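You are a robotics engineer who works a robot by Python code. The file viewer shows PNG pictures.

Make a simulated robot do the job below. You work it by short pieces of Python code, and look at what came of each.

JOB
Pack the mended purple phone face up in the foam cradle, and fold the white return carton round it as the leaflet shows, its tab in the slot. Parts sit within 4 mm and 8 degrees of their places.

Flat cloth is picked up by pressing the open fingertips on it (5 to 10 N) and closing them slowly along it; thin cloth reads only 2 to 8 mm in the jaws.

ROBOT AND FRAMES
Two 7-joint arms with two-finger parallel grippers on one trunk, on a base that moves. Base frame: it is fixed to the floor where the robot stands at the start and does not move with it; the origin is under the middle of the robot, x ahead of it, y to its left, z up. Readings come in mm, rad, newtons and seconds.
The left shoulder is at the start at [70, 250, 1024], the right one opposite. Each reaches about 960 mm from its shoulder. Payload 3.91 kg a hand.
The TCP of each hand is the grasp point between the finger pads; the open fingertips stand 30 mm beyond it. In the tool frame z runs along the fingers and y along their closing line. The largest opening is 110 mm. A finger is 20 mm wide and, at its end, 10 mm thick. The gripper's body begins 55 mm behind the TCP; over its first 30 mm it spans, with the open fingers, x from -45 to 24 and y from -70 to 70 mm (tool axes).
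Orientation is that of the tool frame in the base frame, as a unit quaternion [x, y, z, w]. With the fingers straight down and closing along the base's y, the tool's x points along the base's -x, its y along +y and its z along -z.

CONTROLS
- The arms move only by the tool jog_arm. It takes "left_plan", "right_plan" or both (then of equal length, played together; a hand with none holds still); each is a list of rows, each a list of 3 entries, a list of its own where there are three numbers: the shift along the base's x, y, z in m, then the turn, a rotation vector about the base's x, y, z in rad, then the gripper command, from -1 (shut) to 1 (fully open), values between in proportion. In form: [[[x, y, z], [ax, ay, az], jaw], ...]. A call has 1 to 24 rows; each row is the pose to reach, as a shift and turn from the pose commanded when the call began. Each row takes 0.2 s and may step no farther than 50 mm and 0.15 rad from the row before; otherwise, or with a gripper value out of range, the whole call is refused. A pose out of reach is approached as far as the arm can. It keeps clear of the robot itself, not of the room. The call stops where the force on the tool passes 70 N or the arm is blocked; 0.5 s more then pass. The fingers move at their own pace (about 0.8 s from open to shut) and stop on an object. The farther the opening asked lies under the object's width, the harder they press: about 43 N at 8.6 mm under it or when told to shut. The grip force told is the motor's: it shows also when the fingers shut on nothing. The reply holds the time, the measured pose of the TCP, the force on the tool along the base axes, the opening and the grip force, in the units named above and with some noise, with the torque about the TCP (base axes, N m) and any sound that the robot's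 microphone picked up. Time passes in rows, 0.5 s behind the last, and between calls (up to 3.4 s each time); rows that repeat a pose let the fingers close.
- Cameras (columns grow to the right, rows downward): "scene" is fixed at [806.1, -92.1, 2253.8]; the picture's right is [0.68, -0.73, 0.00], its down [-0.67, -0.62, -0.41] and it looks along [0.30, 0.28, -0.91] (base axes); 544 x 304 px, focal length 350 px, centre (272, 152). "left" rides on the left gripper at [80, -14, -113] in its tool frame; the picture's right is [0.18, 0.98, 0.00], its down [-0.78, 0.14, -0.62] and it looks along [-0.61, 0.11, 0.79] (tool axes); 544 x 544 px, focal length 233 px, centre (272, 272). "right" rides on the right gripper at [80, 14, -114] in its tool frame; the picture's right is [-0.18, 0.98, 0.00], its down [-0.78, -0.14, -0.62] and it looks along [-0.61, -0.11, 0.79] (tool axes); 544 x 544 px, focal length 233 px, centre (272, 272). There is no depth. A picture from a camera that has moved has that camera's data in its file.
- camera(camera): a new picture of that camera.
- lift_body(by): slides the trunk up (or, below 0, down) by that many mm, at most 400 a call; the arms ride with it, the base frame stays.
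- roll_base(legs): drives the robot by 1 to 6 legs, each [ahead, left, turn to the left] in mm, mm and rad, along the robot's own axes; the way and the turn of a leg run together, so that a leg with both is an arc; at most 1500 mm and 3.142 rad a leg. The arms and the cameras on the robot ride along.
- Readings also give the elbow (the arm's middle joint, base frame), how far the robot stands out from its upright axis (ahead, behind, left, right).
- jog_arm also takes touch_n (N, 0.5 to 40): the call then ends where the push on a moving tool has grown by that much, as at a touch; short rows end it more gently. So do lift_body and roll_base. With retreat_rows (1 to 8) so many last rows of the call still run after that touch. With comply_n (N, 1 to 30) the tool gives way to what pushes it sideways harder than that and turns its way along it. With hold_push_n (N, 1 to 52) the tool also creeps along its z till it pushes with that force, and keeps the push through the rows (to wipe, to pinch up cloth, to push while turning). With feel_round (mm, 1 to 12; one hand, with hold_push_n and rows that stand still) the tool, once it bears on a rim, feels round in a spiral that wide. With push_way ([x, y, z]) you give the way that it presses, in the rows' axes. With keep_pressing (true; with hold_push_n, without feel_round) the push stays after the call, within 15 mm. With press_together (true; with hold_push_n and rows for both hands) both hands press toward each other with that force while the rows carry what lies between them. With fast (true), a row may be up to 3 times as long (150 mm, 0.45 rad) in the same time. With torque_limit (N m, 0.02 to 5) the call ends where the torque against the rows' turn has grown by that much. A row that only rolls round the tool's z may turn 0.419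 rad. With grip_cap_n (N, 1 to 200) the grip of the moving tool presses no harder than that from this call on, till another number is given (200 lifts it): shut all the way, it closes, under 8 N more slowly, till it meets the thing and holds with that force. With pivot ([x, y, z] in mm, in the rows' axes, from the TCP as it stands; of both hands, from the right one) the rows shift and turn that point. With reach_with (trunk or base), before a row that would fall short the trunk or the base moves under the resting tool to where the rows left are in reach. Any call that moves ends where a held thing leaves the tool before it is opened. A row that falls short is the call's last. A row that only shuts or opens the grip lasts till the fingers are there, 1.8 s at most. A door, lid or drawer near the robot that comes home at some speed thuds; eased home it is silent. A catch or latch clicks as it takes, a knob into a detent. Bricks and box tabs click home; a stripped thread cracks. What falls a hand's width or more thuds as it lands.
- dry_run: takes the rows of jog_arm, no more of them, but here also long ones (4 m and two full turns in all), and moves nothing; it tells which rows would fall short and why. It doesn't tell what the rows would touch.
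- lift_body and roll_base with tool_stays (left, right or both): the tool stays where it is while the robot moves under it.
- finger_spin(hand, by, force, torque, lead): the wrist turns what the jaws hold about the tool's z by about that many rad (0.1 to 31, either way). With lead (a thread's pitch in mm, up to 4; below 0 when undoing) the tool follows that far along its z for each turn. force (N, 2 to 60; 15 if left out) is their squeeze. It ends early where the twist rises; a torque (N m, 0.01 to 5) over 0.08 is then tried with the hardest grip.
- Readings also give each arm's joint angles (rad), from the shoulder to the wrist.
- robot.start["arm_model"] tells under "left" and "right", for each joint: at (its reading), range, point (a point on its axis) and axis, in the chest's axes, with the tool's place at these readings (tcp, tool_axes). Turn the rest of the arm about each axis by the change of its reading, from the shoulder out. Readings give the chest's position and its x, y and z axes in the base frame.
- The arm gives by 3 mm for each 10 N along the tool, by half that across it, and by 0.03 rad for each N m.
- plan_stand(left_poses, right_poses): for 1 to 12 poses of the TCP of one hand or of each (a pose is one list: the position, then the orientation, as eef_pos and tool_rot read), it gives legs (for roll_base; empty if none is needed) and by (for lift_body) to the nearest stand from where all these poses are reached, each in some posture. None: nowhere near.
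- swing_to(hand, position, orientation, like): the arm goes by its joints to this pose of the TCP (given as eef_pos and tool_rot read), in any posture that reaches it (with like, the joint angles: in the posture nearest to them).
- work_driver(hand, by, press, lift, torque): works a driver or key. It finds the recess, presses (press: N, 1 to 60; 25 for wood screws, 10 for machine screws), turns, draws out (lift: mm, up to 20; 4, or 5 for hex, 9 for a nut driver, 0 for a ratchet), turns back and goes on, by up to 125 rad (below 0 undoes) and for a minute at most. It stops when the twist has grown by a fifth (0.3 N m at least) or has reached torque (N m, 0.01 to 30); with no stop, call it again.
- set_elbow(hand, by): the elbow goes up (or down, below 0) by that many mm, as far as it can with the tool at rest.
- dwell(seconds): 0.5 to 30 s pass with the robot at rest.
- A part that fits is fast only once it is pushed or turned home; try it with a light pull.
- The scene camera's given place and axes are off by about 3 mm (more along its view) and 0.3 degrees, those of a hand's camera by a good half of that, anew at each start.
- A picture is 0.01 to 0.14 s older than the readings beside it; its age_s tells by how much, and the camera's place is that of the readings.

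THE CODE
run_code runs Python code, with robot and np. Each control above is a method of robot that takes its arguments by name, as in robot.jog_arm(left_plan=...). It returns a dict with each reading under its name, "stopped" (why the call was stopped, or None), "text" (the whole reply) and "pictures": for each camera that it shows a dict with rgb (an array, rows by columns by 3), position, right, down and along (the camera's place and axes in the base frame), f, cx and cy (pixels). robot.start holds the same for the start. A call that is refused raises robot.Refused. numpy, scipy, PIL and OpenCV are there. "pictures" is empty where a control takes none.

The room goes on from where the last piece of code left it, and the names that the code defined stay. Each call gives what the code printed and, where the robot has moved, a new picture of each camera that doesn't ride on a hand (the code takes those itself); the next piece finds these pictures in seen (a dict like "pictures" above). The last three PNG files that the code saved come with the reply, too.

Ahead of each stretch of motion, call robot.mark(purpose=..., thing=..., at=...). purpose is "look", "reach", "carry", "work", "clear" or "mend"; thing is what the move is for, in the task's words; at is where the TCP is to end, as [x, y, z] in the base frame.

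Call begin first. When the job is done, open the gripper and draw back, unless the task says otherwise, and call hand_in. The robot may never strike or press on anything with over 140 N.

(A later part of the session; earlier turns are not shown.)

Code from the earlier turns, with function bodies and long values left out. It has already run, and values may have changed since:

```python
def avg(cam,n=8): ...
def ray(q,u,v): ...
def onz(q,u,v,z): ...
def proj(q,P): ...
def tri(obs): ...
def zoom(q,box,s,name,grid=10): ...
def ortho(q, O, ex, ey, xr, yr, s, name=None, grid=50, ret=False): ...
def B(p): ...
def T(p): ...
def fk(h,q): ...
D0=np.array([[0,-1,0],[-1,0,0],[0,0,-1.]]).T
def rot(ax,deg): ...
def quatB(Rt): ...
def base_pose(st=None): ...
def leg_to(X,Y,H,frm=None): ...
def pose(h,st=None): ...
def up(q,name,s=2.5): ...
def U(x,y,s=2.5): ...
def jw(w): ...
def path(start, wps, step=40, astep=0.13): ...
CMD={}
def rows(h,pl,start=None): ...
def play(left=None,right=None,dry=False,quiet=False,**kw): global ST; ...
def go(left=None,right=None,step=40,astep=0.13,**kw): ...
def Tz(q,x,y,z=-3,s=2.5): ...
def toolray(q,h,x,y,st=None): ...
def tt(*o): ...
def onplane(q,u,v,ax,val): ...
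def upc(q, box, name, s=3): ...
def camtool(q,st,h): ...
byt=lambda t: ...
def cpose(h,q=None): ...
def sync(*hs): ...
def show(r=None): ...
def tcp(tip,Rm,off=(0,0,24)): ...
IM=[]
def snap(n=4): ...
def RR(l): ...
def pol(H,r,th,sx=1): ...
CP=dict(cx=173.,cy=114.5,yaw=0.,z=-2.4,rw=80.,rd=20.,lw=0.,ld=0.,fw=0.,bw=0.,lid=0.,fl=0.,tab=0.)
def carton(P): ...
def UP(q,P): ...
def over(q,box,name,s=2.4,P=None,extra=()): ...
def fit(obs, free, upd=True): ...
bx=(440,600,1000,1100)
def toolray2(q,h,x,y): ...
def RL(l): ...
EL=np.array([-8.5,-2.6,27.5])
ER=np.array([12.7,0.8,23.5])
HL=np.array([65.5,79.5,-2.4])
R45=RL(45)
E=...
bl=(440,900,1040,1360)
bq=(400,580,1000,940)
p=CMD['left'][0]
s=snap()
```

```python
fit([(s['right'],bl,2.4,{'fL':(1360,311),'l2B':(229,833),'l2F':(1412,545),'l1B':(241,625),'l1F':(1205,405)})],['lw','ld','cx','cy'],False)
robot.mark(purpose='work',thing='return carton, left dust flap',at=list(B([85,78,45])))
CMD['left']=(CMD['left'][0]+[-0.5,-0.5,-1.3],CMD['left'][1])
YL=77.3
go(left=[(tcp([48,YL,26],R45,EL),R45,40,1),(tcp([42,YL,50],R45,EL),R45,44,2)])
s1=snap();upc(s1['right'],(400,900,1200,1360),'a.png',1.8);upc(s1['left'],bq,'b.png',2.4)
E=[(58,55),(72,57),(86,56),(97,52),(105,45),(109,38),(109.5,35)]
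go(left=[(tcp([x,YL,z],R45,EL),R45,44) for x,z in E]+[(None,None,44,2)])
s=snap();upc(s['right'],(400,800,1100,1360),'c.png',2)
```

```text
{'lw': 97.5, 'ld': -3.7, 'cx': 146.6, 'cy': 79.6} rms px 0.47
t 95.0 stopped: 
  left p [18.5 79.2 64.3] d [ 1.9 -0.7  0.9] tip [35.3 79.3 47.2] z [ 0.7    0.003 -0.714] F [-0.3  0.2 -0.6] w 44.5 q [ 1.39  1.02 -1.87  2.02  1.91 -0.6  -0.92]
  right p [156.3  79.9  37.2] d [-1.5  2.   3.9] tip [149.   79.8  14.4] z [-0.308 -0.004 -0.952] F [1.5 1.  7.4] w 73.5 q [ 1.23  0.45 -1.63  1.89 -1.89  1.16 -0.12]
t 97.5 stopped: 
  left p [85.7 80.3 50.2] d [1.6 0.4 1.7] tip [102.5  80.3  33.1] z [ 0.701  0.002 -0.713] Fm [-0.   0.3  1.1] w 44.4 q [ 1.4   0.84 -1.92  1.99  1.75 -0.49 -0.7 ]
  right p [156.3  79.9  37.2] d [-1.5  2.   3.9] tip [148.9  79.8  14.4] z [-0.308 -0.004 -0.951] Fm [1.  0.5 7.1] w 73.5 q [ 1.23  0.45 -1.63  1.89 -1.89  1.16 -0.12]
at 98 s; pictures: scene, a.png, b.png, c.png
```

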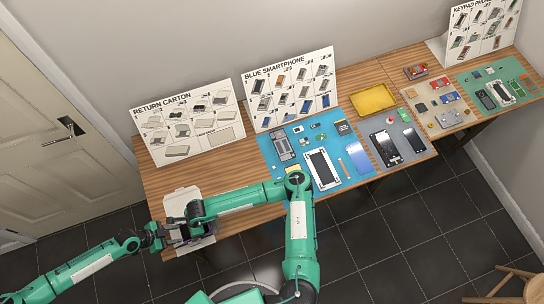

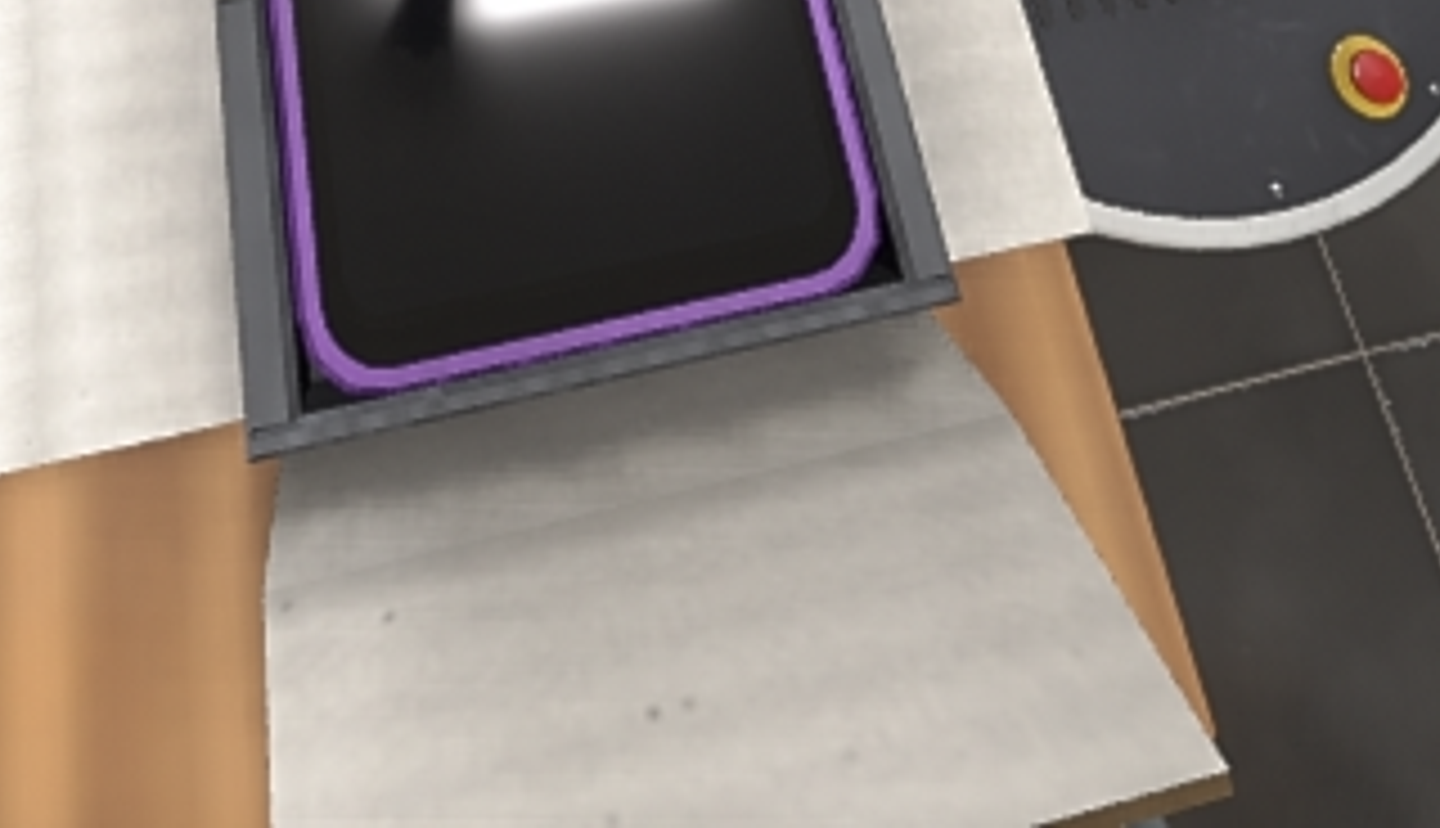

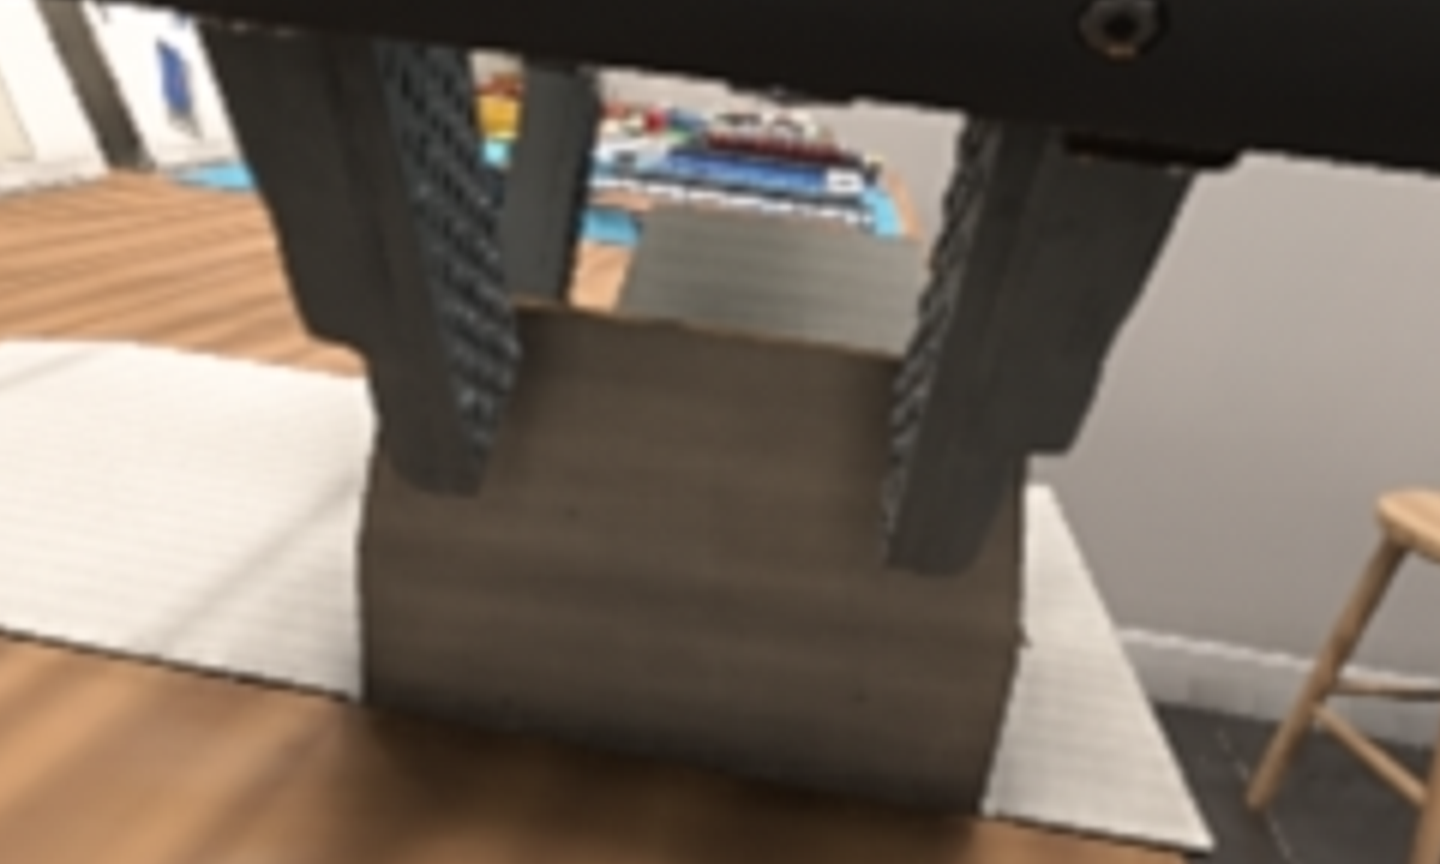

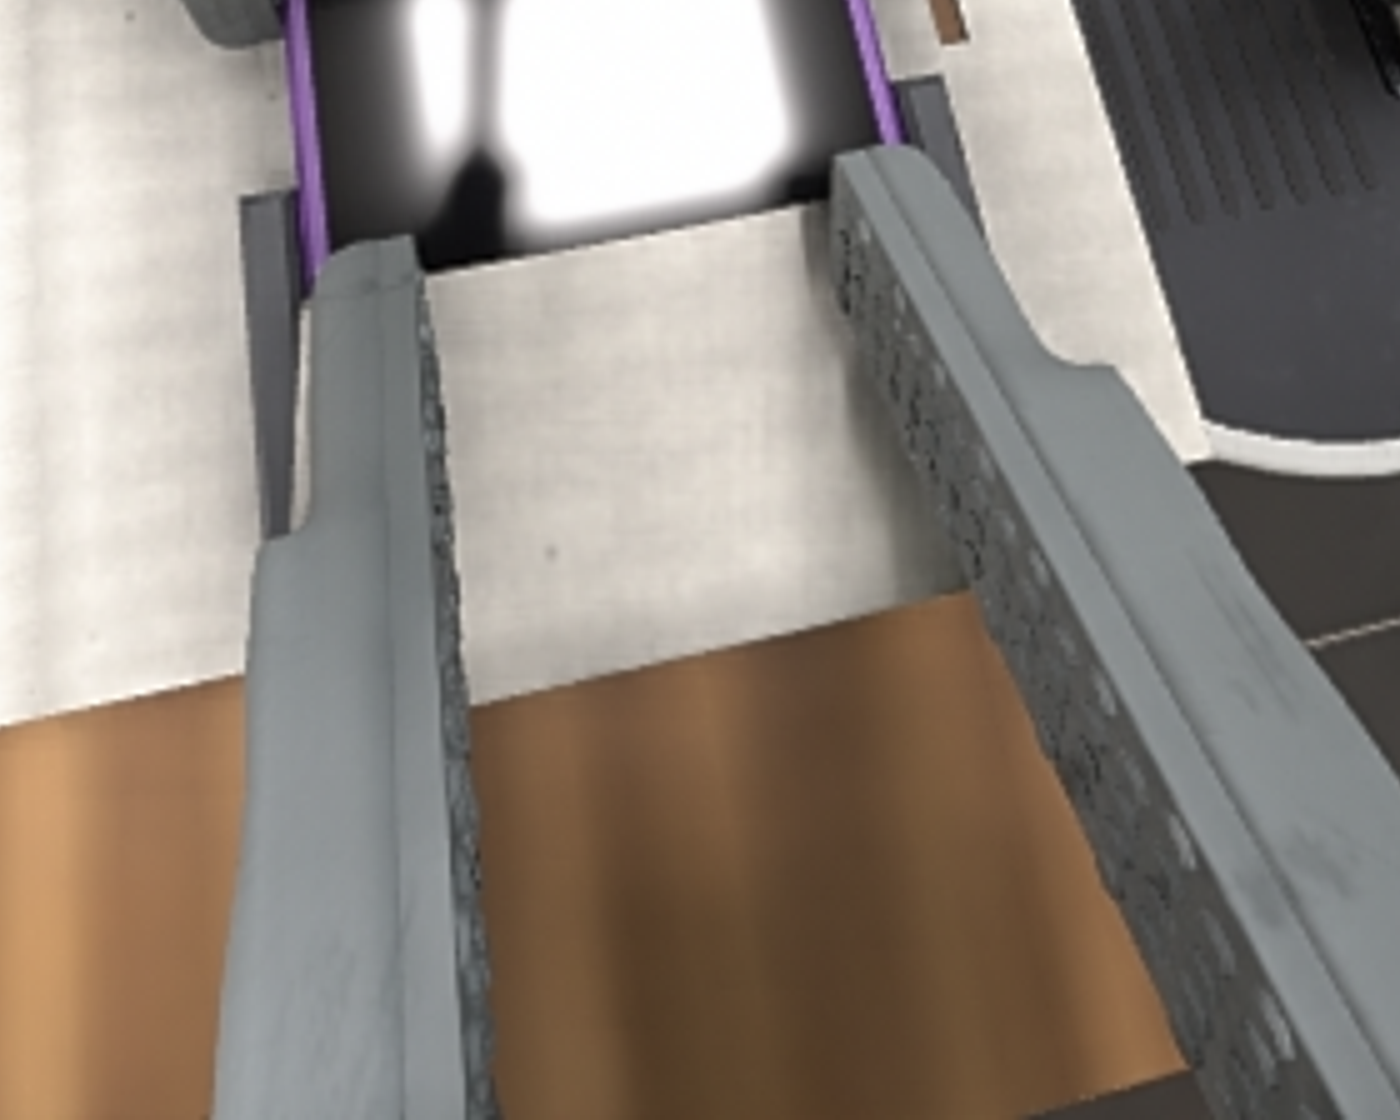

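```python
fit([(s1['right'],(400,900,1200,1360),1.8,{'fL':(1091,233),'l2F':(1229,780),'l1B':(265,590),'l1F':(1010,412)})],['lw','ld','cx','cy'],False)
p=CMD['left'][0]
go(left=[(p+[0,0,-2],None,44,1),(None,None,44,4)],hold_push_n=9,push_way=[0,0,-1],keep_pressing=True)
robot.mark(purpose='reach',thing='return carton, right dust flap',at=list(B([275,80,65])))
p=CMD['right'][0]
go(right=[(p+[0,0,3],None,86,2),(p+[2,0,25],None,86,1)],quiet=True);sync('right')
R35=RR(35)
go(right=[(tcp([175,79.5,80],RR(22),ER),RR(22),44,2),(tcp([225,79.5,90],RR(30),ER),RR(30),44,2),(tcp([256,79.5,82],R35,ER),R35,44,1),(tcp([258,79.5,56],R35,ER),R35,44,2)])
s1=snap();over(s1['right'],bx,'a.png')
```

```text
{'lw': 73.9, 'ld': -1.8, 'cx': 146.6, 'cy': 79.4} rms px 0.28
t 98.7 stopped: 
  left p [85.6 79.7 49.2] d [0. 0. 0.] tip [102.6  79.8  32.2] z [ 0.709  0.003 -0.705] Fm [ 0.  -0.2  9.5] w 44.5 q [ 1.39  0.84 -1.92  1.99  1.76 -0.49 -0.71]
  right p [156.4  79.8  37.2] d [-1.5  1.9  3.9] tip [149.   79.7  14.4] z [-0.308 -0.004 -0.951] Fm [0.6 1.3 6.6] w 73.5 q [ 1.23  0.45 -1.63  1.89 -1.89  1.16 -0.12]
  left_still pressing with : 9
t 101.7 stopped: 
  left p [86.7 81.1 48.9] d [ 1.   1.4 -0.3] tip [103.6  81.2  31.9] z [ 0.707  0.005 -0.707] F [ 0.3 -0.1  8.6] w 44.5 q [ 1.39  0.84 -1.91  1.99  1.77 -0.49 -0.71]
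  right p [284.8  78.   71.3] d [ 2.9 -0.7  3.3] tip [271.   78.   51.7] z [-0.575 -0.001 -0.818] F [2.6 0.  4.2] w 45.8 q [ 1.14  0.9  -1.5   2.05 -1.64  0.91 -0.52]
  left_still pressing with : 9
at 102 s; pictures: scene, a.png
```

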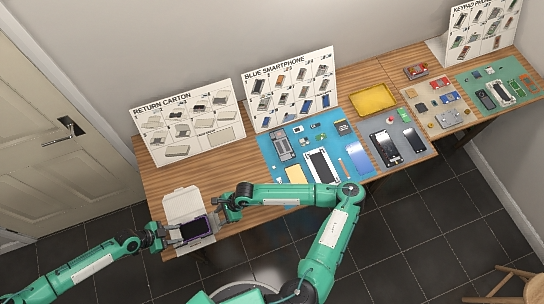

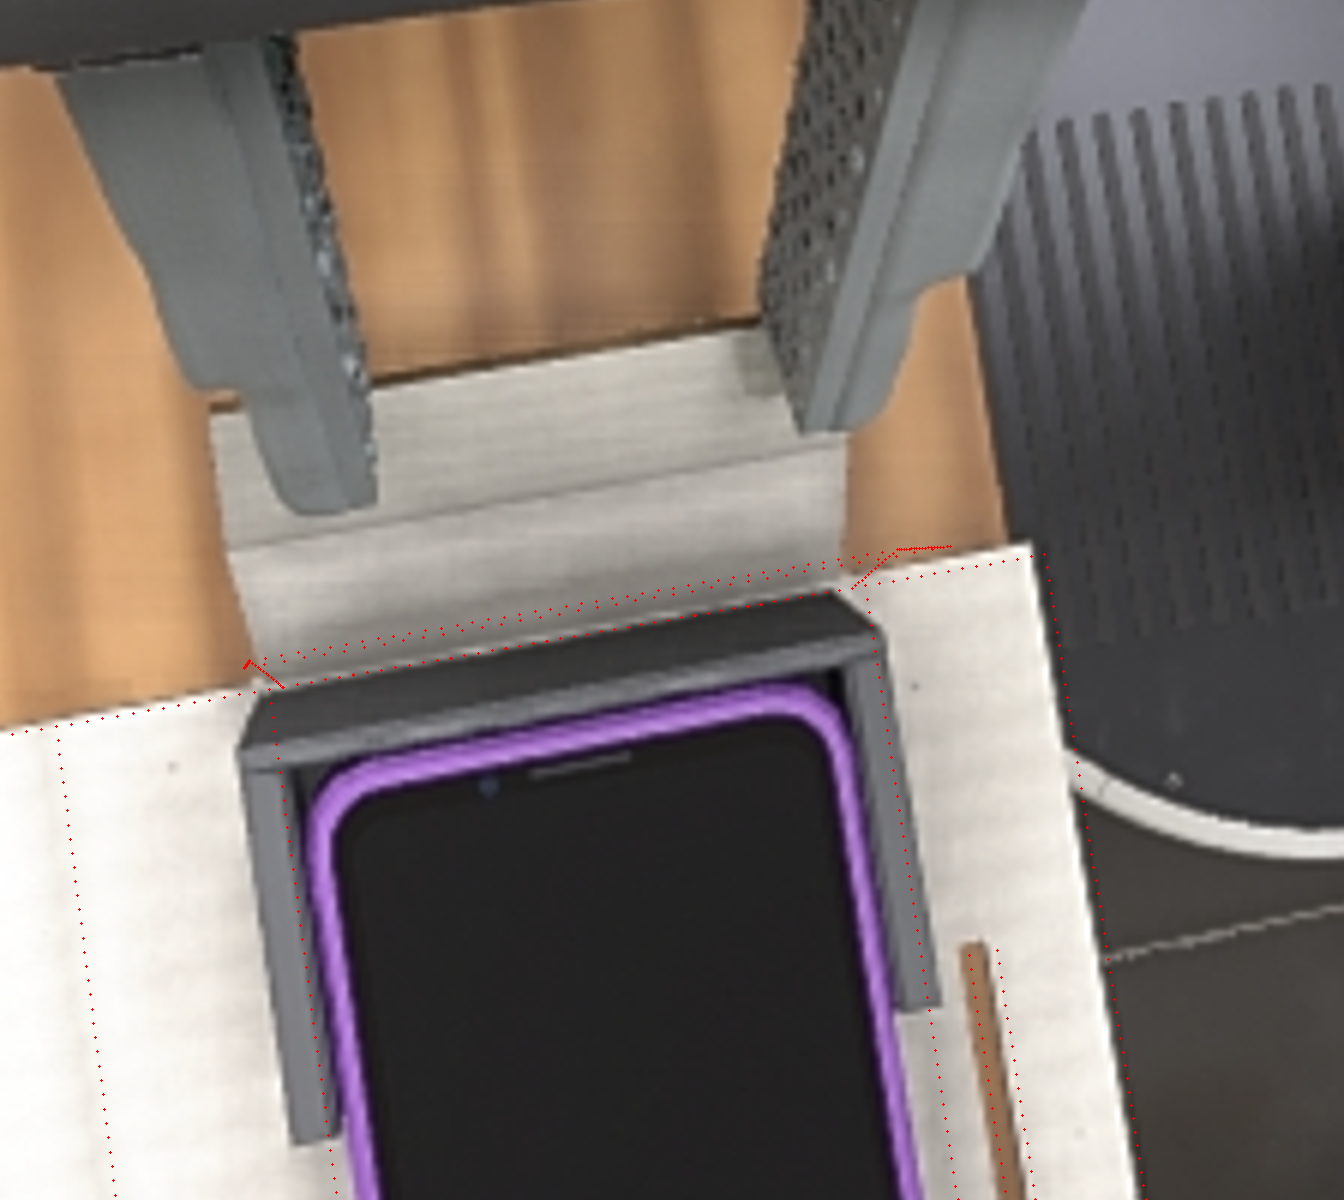

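```python
fit([(s1['right'],bx,2.4,{'fR':(1031,543),'r2B':(210,411),'r1F':(846,446),'r1B':(228,552),'s1R':(985,940),'r0F':(840,577)})],['cx','cy','yaw','rw','rd'])
robot.mark(purpose='mend',thing='return carton, right dust flap',at=list(B([290,80,60])))
go(right=[(tcp([256,79.5,84],R35,ER),R35,44,2)])
s1=snap();over(s1['right'],bx,'a.png')
```

```text
{'cx': 148.0, 'cy': 80.9, 'yaw': 0.5, 'rw': 37.0, 'rd': 19.8} rms px 0.15
t 102.7 stopped: 
  left p [86.1 81.2 48.8] d [ 0.5  1.5 -0.3] tip [103.1  81.3  31.9] z [ 0.707  0.006 -0.707] F [ 1.2 -0.3  9.3] w 44.5 q [ 1.39  0.84 -1.91  1.99  1.77 -0.49 -0.71]
  right p [280.4  78.5  95.5] d [ 0.6 -0.2 -0.5] tip [266.7  78.6  75.8] z [-0.574  0.001 -0.819] F [ 0.3  0.1 -0.2] w 45.8 q [ 1.18  0.9  -1.47  2.08 -1.62  0.94 -0.48]
  left_still pressing with : 9
at 103 s; pictures: scene, a.png
```

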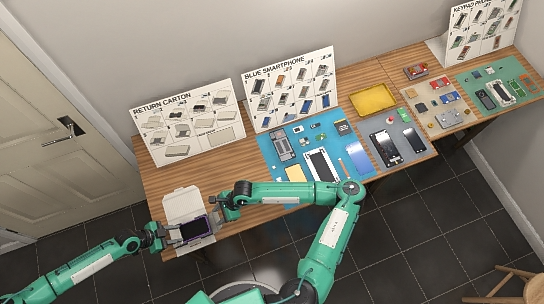

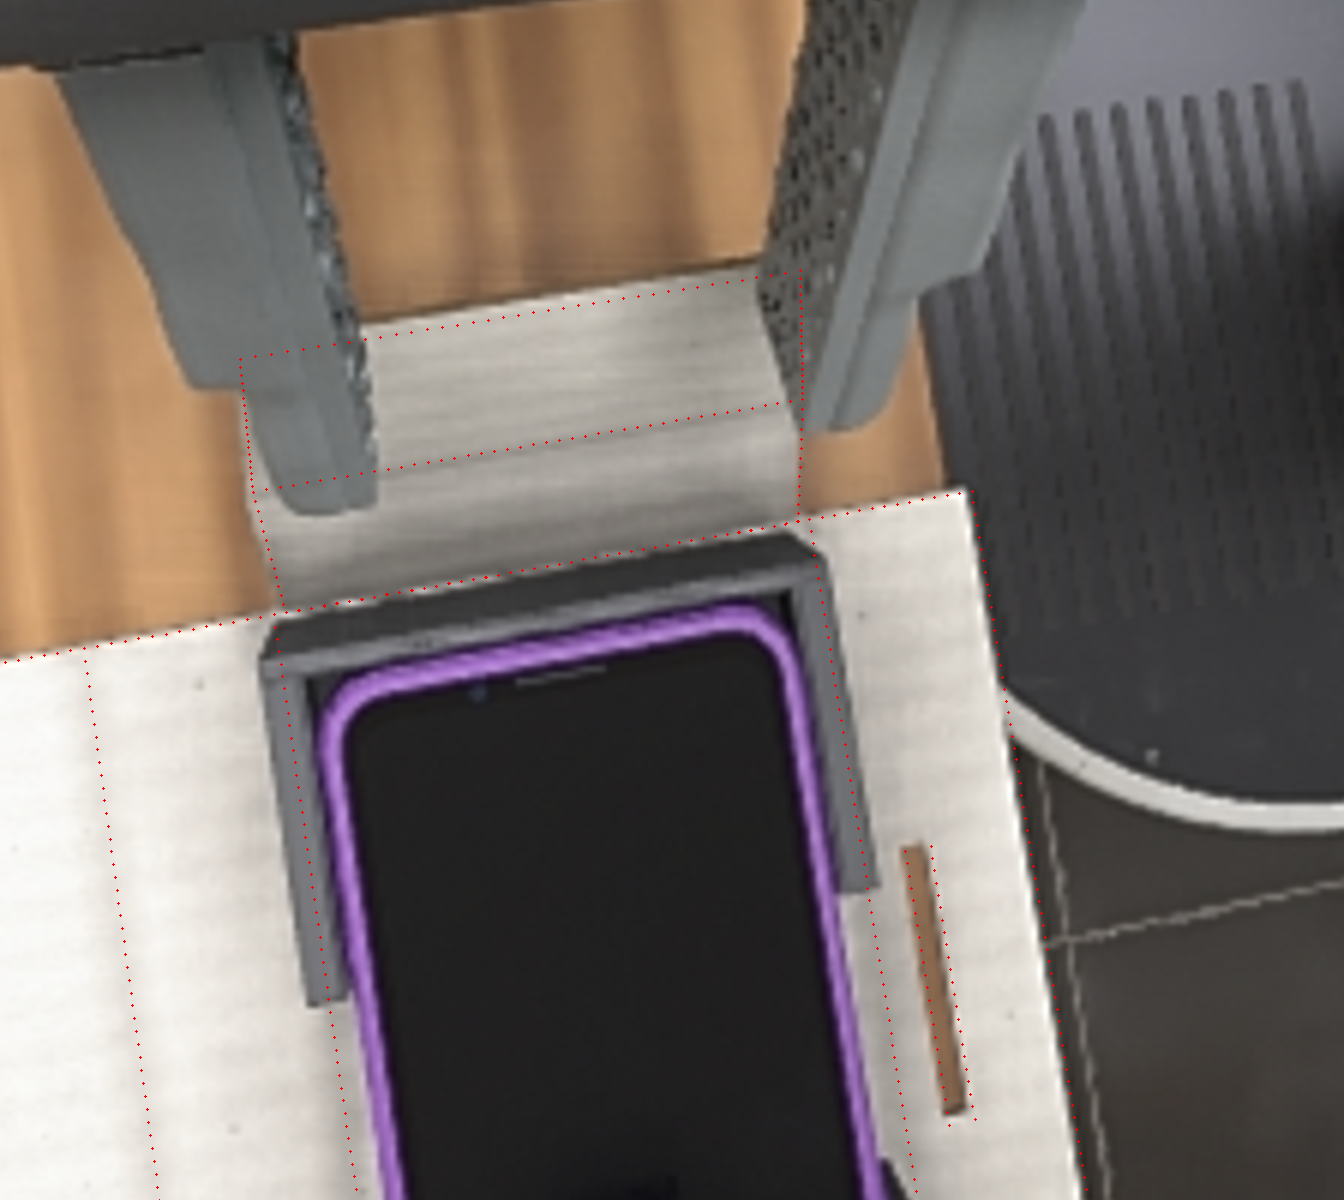

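```python
fit([(s1['right'],bx,2.4,{'fR':(967,489),'r1F':(803,418),'r1B':(246,508),'s1R':(924,843),'r0F':(796,521)})],['cx','cy','yaw','rw'])
print([d['t'] for d in IM])
q=[d for d in IM if d['t']==95.0][0]['left']
keep=dict(CP);CP.update(yaw=0,rd=8,rw=60,lw=73.9,ld=-1.8)
fit([(q,bq,2.4,{'fL':(1213,851),'fR':(1047,487),'l0F':(978,815),'l0B':(362,700),'l1B':(360,540),'r2B':(645,209),'r2F':(921,238)})],['cx','cy','z','rw'])
over(q,bq,'a.png')
q=[d for d in IM if d['t']==85.2][0]['left'];CP.update(cx=173.5,cy=112.3,lw=0,ld=0);over(q,bq,'b.png')
CP.update(keep)
```

```text
{'cx': 148.6, 'cy': 82.1, 'yaw': 0.3, 'rw': 45.4} rms px 0.27
[68.9, 72.3, 74.0, 77.0, 79.3, 80.4, 81.7, 85.2, 87.5, 89.8, 92.5, 94.0, 95.0, 97.5, 101.7, 102.7]
{'cx': 147.4, 'cy': 78.0, 'z': -8.4, 'rw': 46.1} rms px 0.61
at 103 s; pictures: a.png, b.png
```

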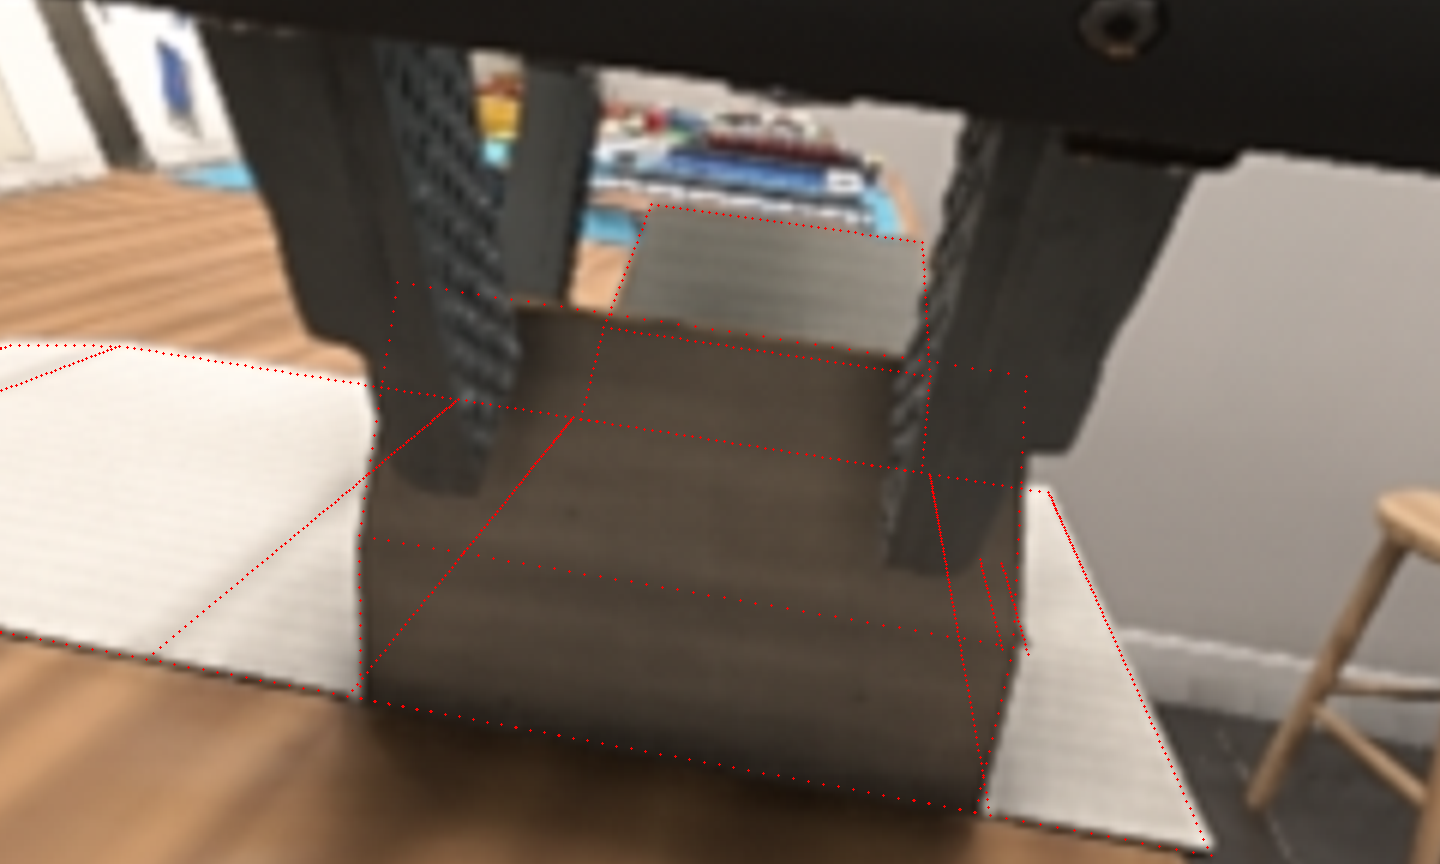

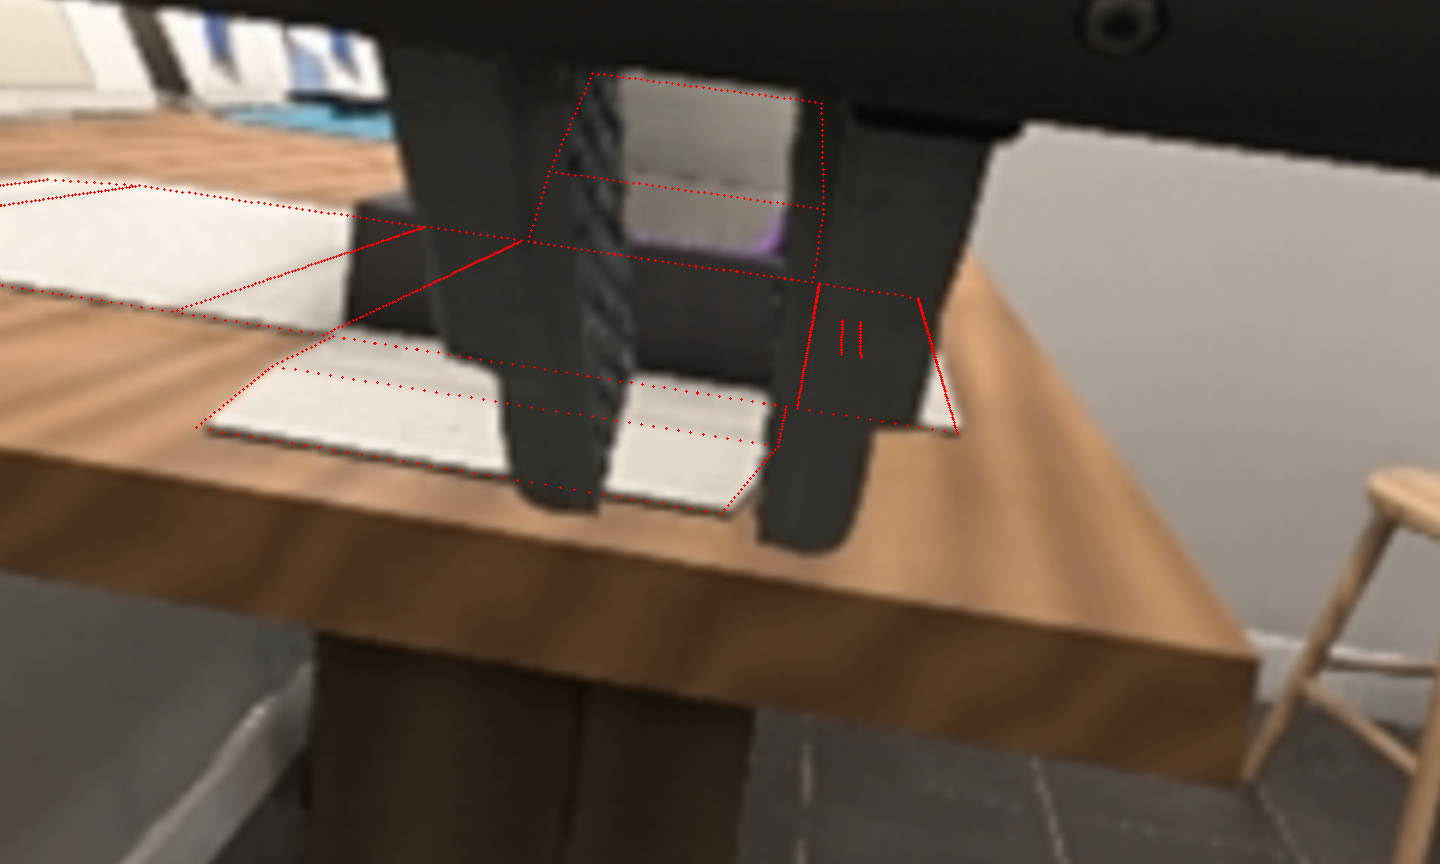

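```python
CP.update(cx=148.3,cy=81.5,yaw=0.3,rw=45,rd=5,lw=90,ld=92)
def RX(l): return rot('x',l)@D0
def C(u,v,z,P=None):
    P=P or CP; return np.array([P['cx'],P['cy'],P['z']])+rot('z',P['yaw'])@np.array([u,v,z],float)
WH=102; PR=np.array([12.7,0.8-WH/2,23.5]); RH5=RX(50)
sync('right')
w=[(tcp(C(134,-30,78),RH5,PR),RH5,WH),(tcp(C(134,-30,42),RH5,PR),RH5,WH,3)]
w2=[(tcp(C(u,-30,z),RH5,PR),RH5,WH) for u,z in((126,41),(118,46),(110,50),(100,53.5),(91,55.5),(79,56),(68,54.5),(60,49),(54.5,41),(52.5,33),(52,28))]
pl=path(CMD['right'],w)
print('lowest',min((p+Rm@[x,y,24])[2] for p,Rm,_ in pl[:-3] for x in(-8,13) for y in(-62,62)))
go(right=w+w2,dry=True)
R80=RX(80)
go(right=w+[(tcp([40,5,12],R80,[-7.3,0,23.5]),R80,10)],dry=True)
```

```text
lowest 53.979901390150914
every row is in reach
right hand would fall short: row 23, 24 (row 23: joint 2, 6 at its end (1 is at the shoulder); short by 5.0 mm and 0.017 rad; another posture of the arm reaches the last pose; with reach_with the robot looks for a place from which the rows are in reach)
at 103 s; pictures: scene
```

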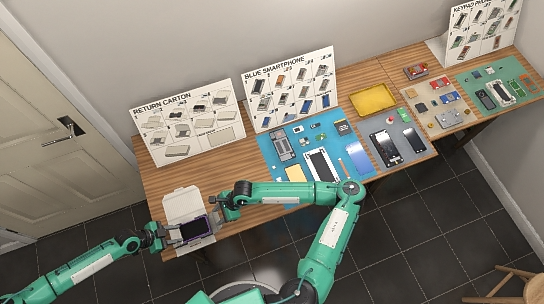

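```python
go(right=w+[(tcp([105,32,12],R80,[-7.3,0,23.5]),R80,10),(tcp([105,5,5],R80,[-7.3,0,23.5]),R80,10)],dry=True)
robot.mark(purpose='reach',thing='return carton, right dust flap',at=list(B(w[-1][0])))
w[0]=(w[0][0]+[0,0,10],RH5,WH)
pl=path(CMD['right'],w);n=len(pl)-3
pl=[(p+[0,0,10*np.sin(np.pi*min(1,(i+1)/n))],Rm,j) for i,(p,Rm,j) in enumerate(pl)]
play(right=pl)
s=snap();over(s['right'],(100,500,1100,1100),'a.png',1.5);up(s['left'],'b.png',2)
zoom(avg('scene'),(110,150,290,280),8,'c.png',0)
```

```text
right hand would fall short: row 23, 24 (row 23: joint 2, 3, 6 at its end (1 is at the shoulder); short by 9.0 mm and 0.035 rad; another posture of the arm reaches the last pose; with reach_with the robot looks for a place from which the rows are in reach)
t 106.9 stopped: 
  left p [85.6 81.5 49.7] d [-0.   1.7  0.5] tip [102.6  81.6  32.7] z [ 0.709  0.005 -0.705] F [-0.4  0.5  8.9] w 44.5 q [ 1.39  0.85 -1.91  1.99  1.76 -0.49 -0.71]
  right p [233.5  43.3  66.6] d [1.3 1.  2.2] tip [233.4  61.7  51.1] z [-0.006  0.765 -0.644] F [0.6 0.4 0.2] w 102.0 q [ 1.48  0.32 -2.17  2.31 -2.81  1.7  -0.92]
  left_still pressing with : 9
at 107 s; pictures: scene, a.png, b.png, c.png
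```

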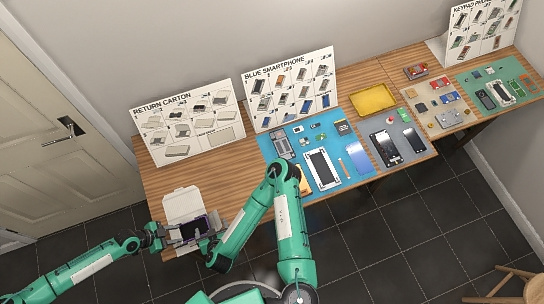

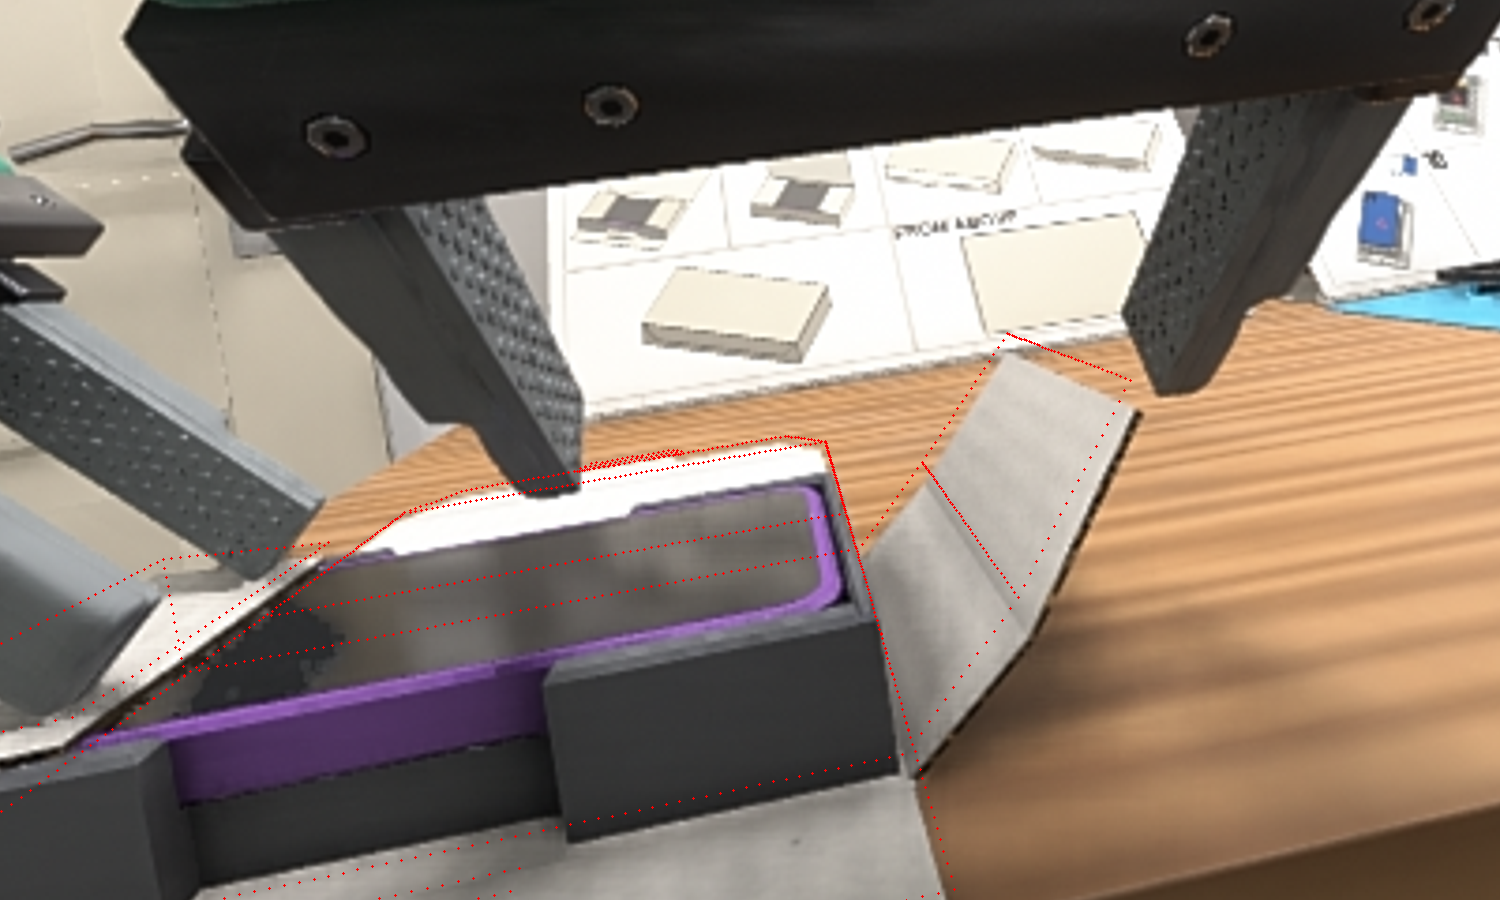

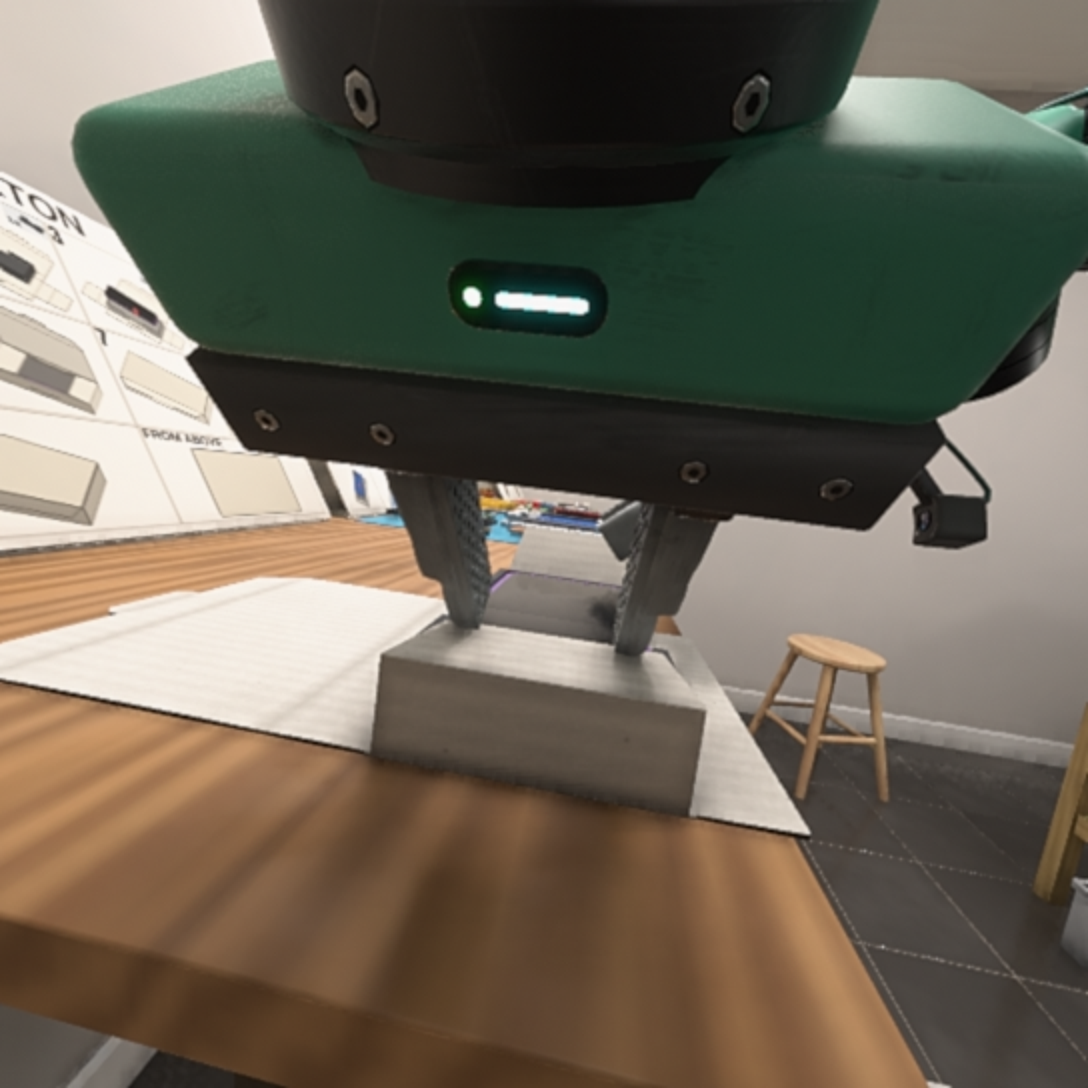

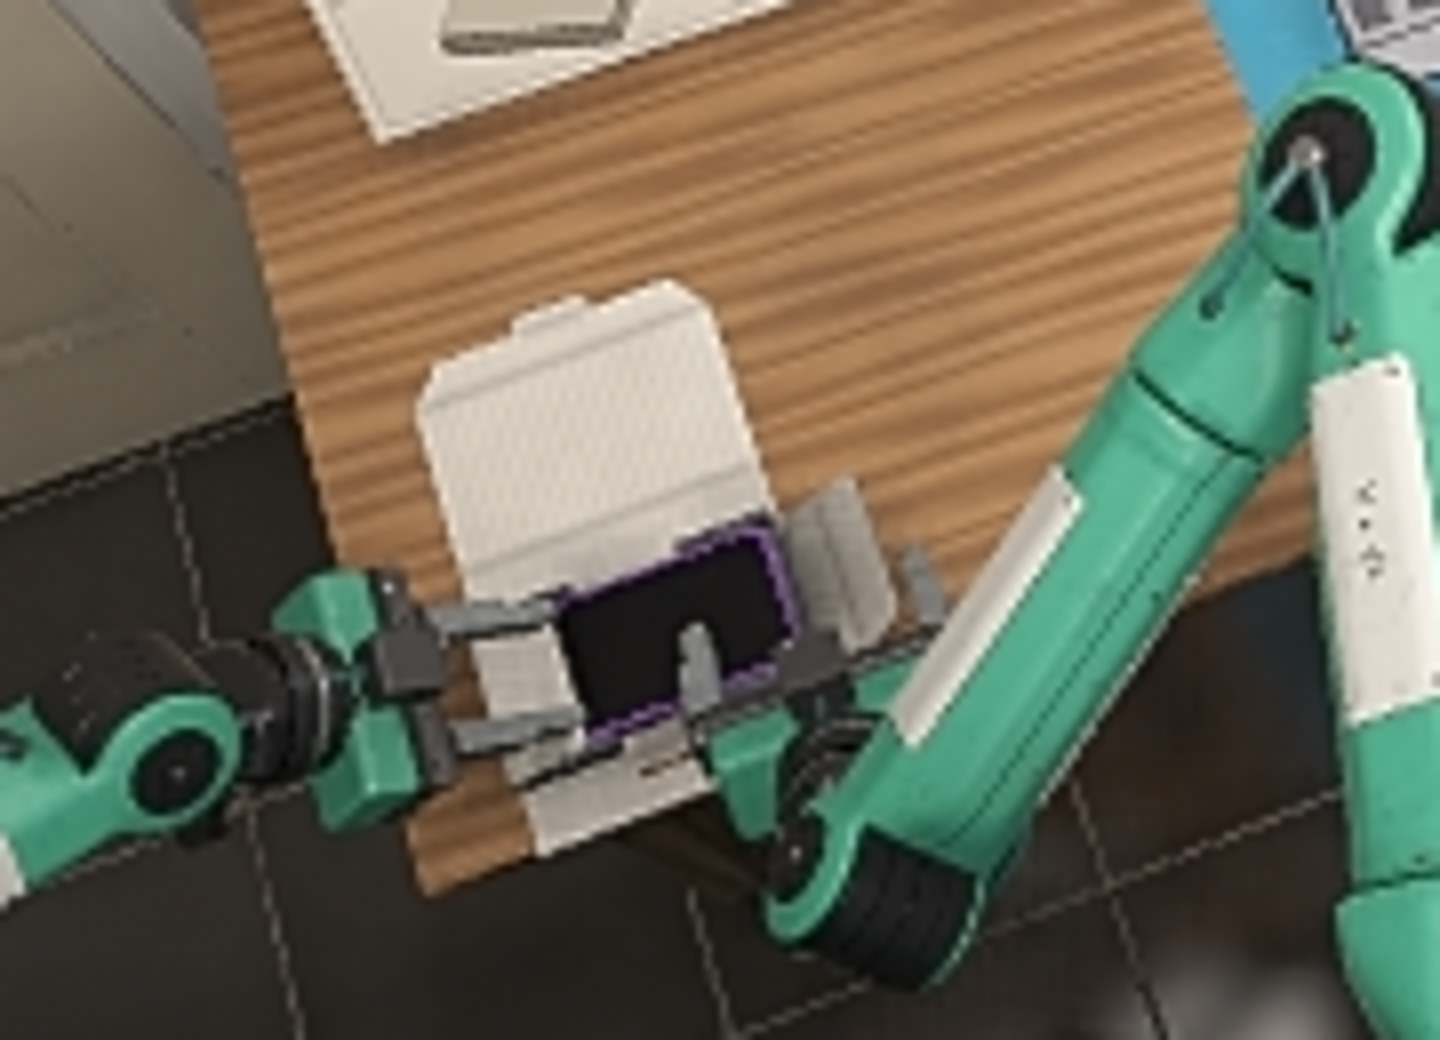

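```python
bf=(100,500,1100,1100)
fit([(s['right'],bf,1.5,{'r0F':(917,777),'r1F':(1032,641),'r2F':(1138,411),'r2B':(1003,350),'r1B':(927,482),'lidR':(823,449),'l2F':(67,749),'l2B':(320,562)})],['cx','cy','z','yaw','rw','rd','lw','ld'])
over(s['right'],(0,500,1100,1360),'a.png',1.3)
p,Rm=cpose('right');print(p+Rm@PR-C(0,0,0))
```

```text
{'cx': 147.4, 'cy': 78.7, 'z': -6.5, 'yaw': 0.9, 'rw': 40.2, 'rd': 12.6, 'lw': 92.5, 'ld': 88.2} rms px 0.75
[136.167 -25.393  47.98 ]
at 107 s; pictures: a.png
```

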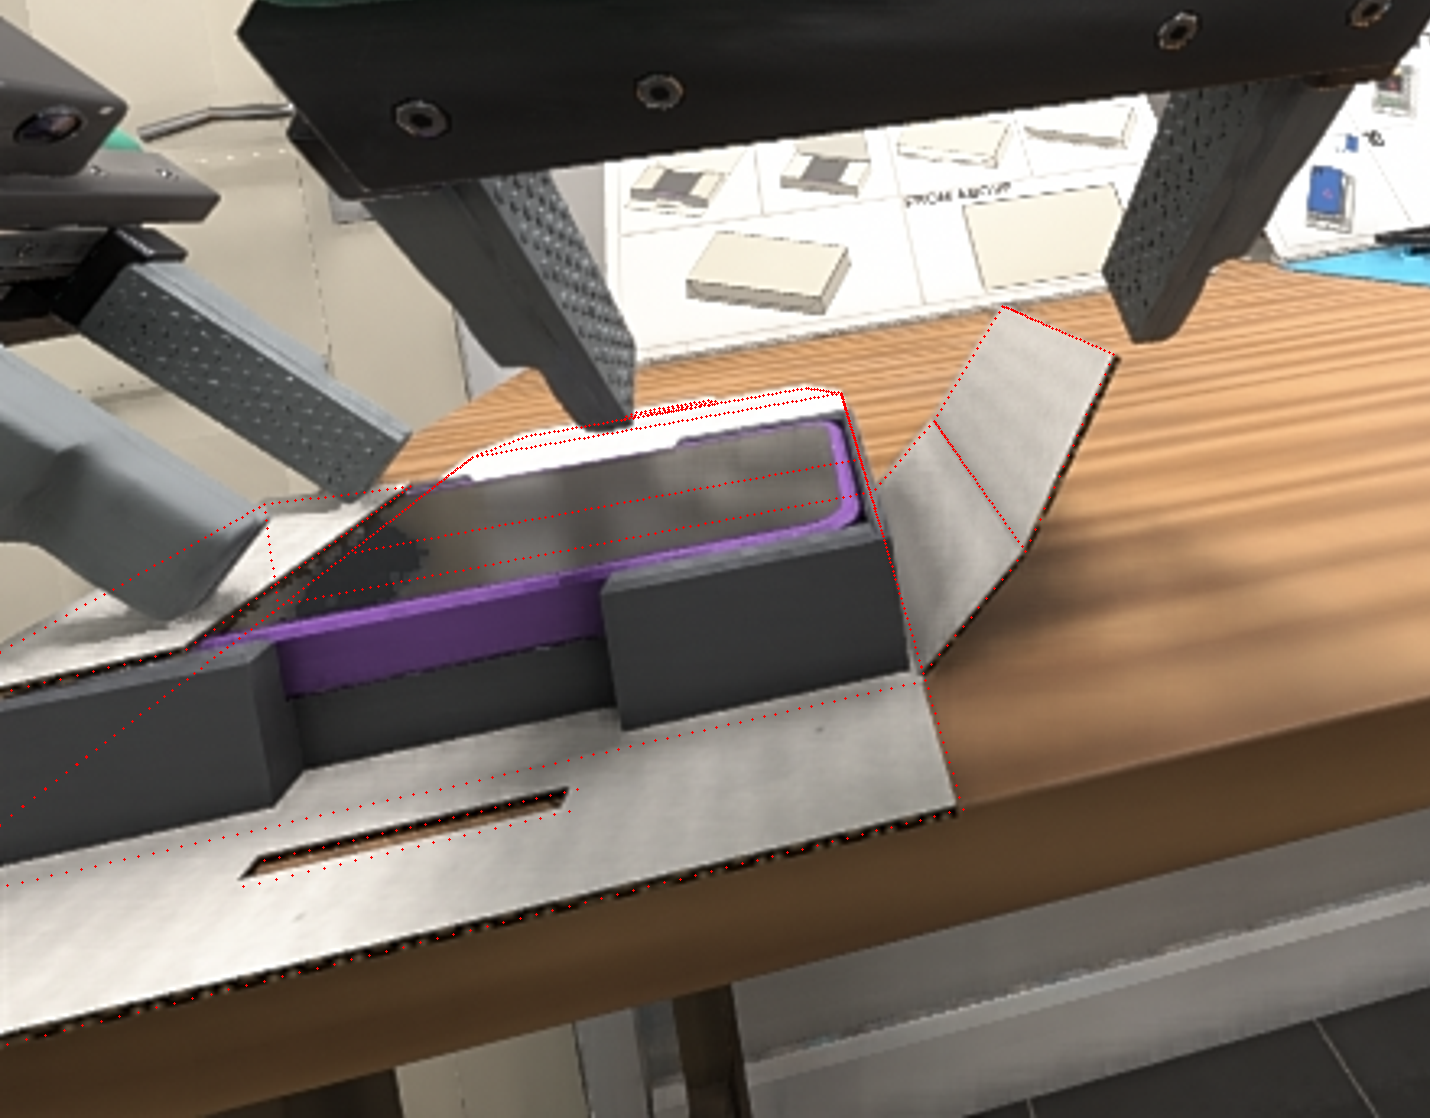

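```python
CP.update(z=-6,yaw=0.5,cy=79.3)
robot.mark(purpose='work',thing='return carton, right dust flap',at=list(B(tcp(C(52,-30,27),RH5,PR))))
go(left=[(None,None,0,4)],hold_push_n=8,push_way=[0,0,-1],keep_pressing=True,grip_cap_n=20)
sync('right')
w2=[(tcp(C(u,-30,z),RH5,PR),RH5,WH) for u,z in((132,40),(127,40),(118,46),(110,50),(100,53.5),(91,55.5),(79,56),(68,54.5))]
go(right=w2)
s=snap();over(s['right'],(0,450,1100,1200),'a.png',1.3);up(s['left'],'b.png',2)
```

```text
t 110.1 stopped: 
  left p [85.5 80.9 49.7] d [0. 0. 0.] tip [102.5  81.   32.8] z [ 0.709  0.006 -0.705] Fm [ 0.2 -0.1  7.4] w 0.0 q [ 1.39  0.85 -1.91  1.99  1.76 -0.49 -0.71]
  right p [233.5  43.3  66.7] d [1.3 1.  2.2] tip [233.4  61.7  51.2] z [-0.006  0.764 -0.645] Fm [-0.1 -0.1 -0.1] w 102.0 q [ 1.48  0.32 -2.17  2.31 -2.81  1.69 -0.92]
  left_still pressing with : 8
t 112.2 stopped: 
  left p [85.6 80.7 48.3] d [ 0.1 -0.2 -1.4] tip [102.6  80.8  31.4] z [ 0.708  0.005 -0.706] F [0.  0.  9.3] w 0.0 q [ 1.39  0.85 -1.91  1.99  1.76 -0.49 -0.71]
  right p [166.6  40.3  74.1] d [1.2 0.2 0.8] tip [166.8  58.7  58.7] z [ 0.006  0.766 -0.643] F [0.8 0.7 0.6] w 102.1 q [ 1.5   0.12 -2.11  2.2  -2.66  1.74 -0.88]
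  left_still pressing with : 8
at 112 s; pictures: scene, a.png, b.png
```

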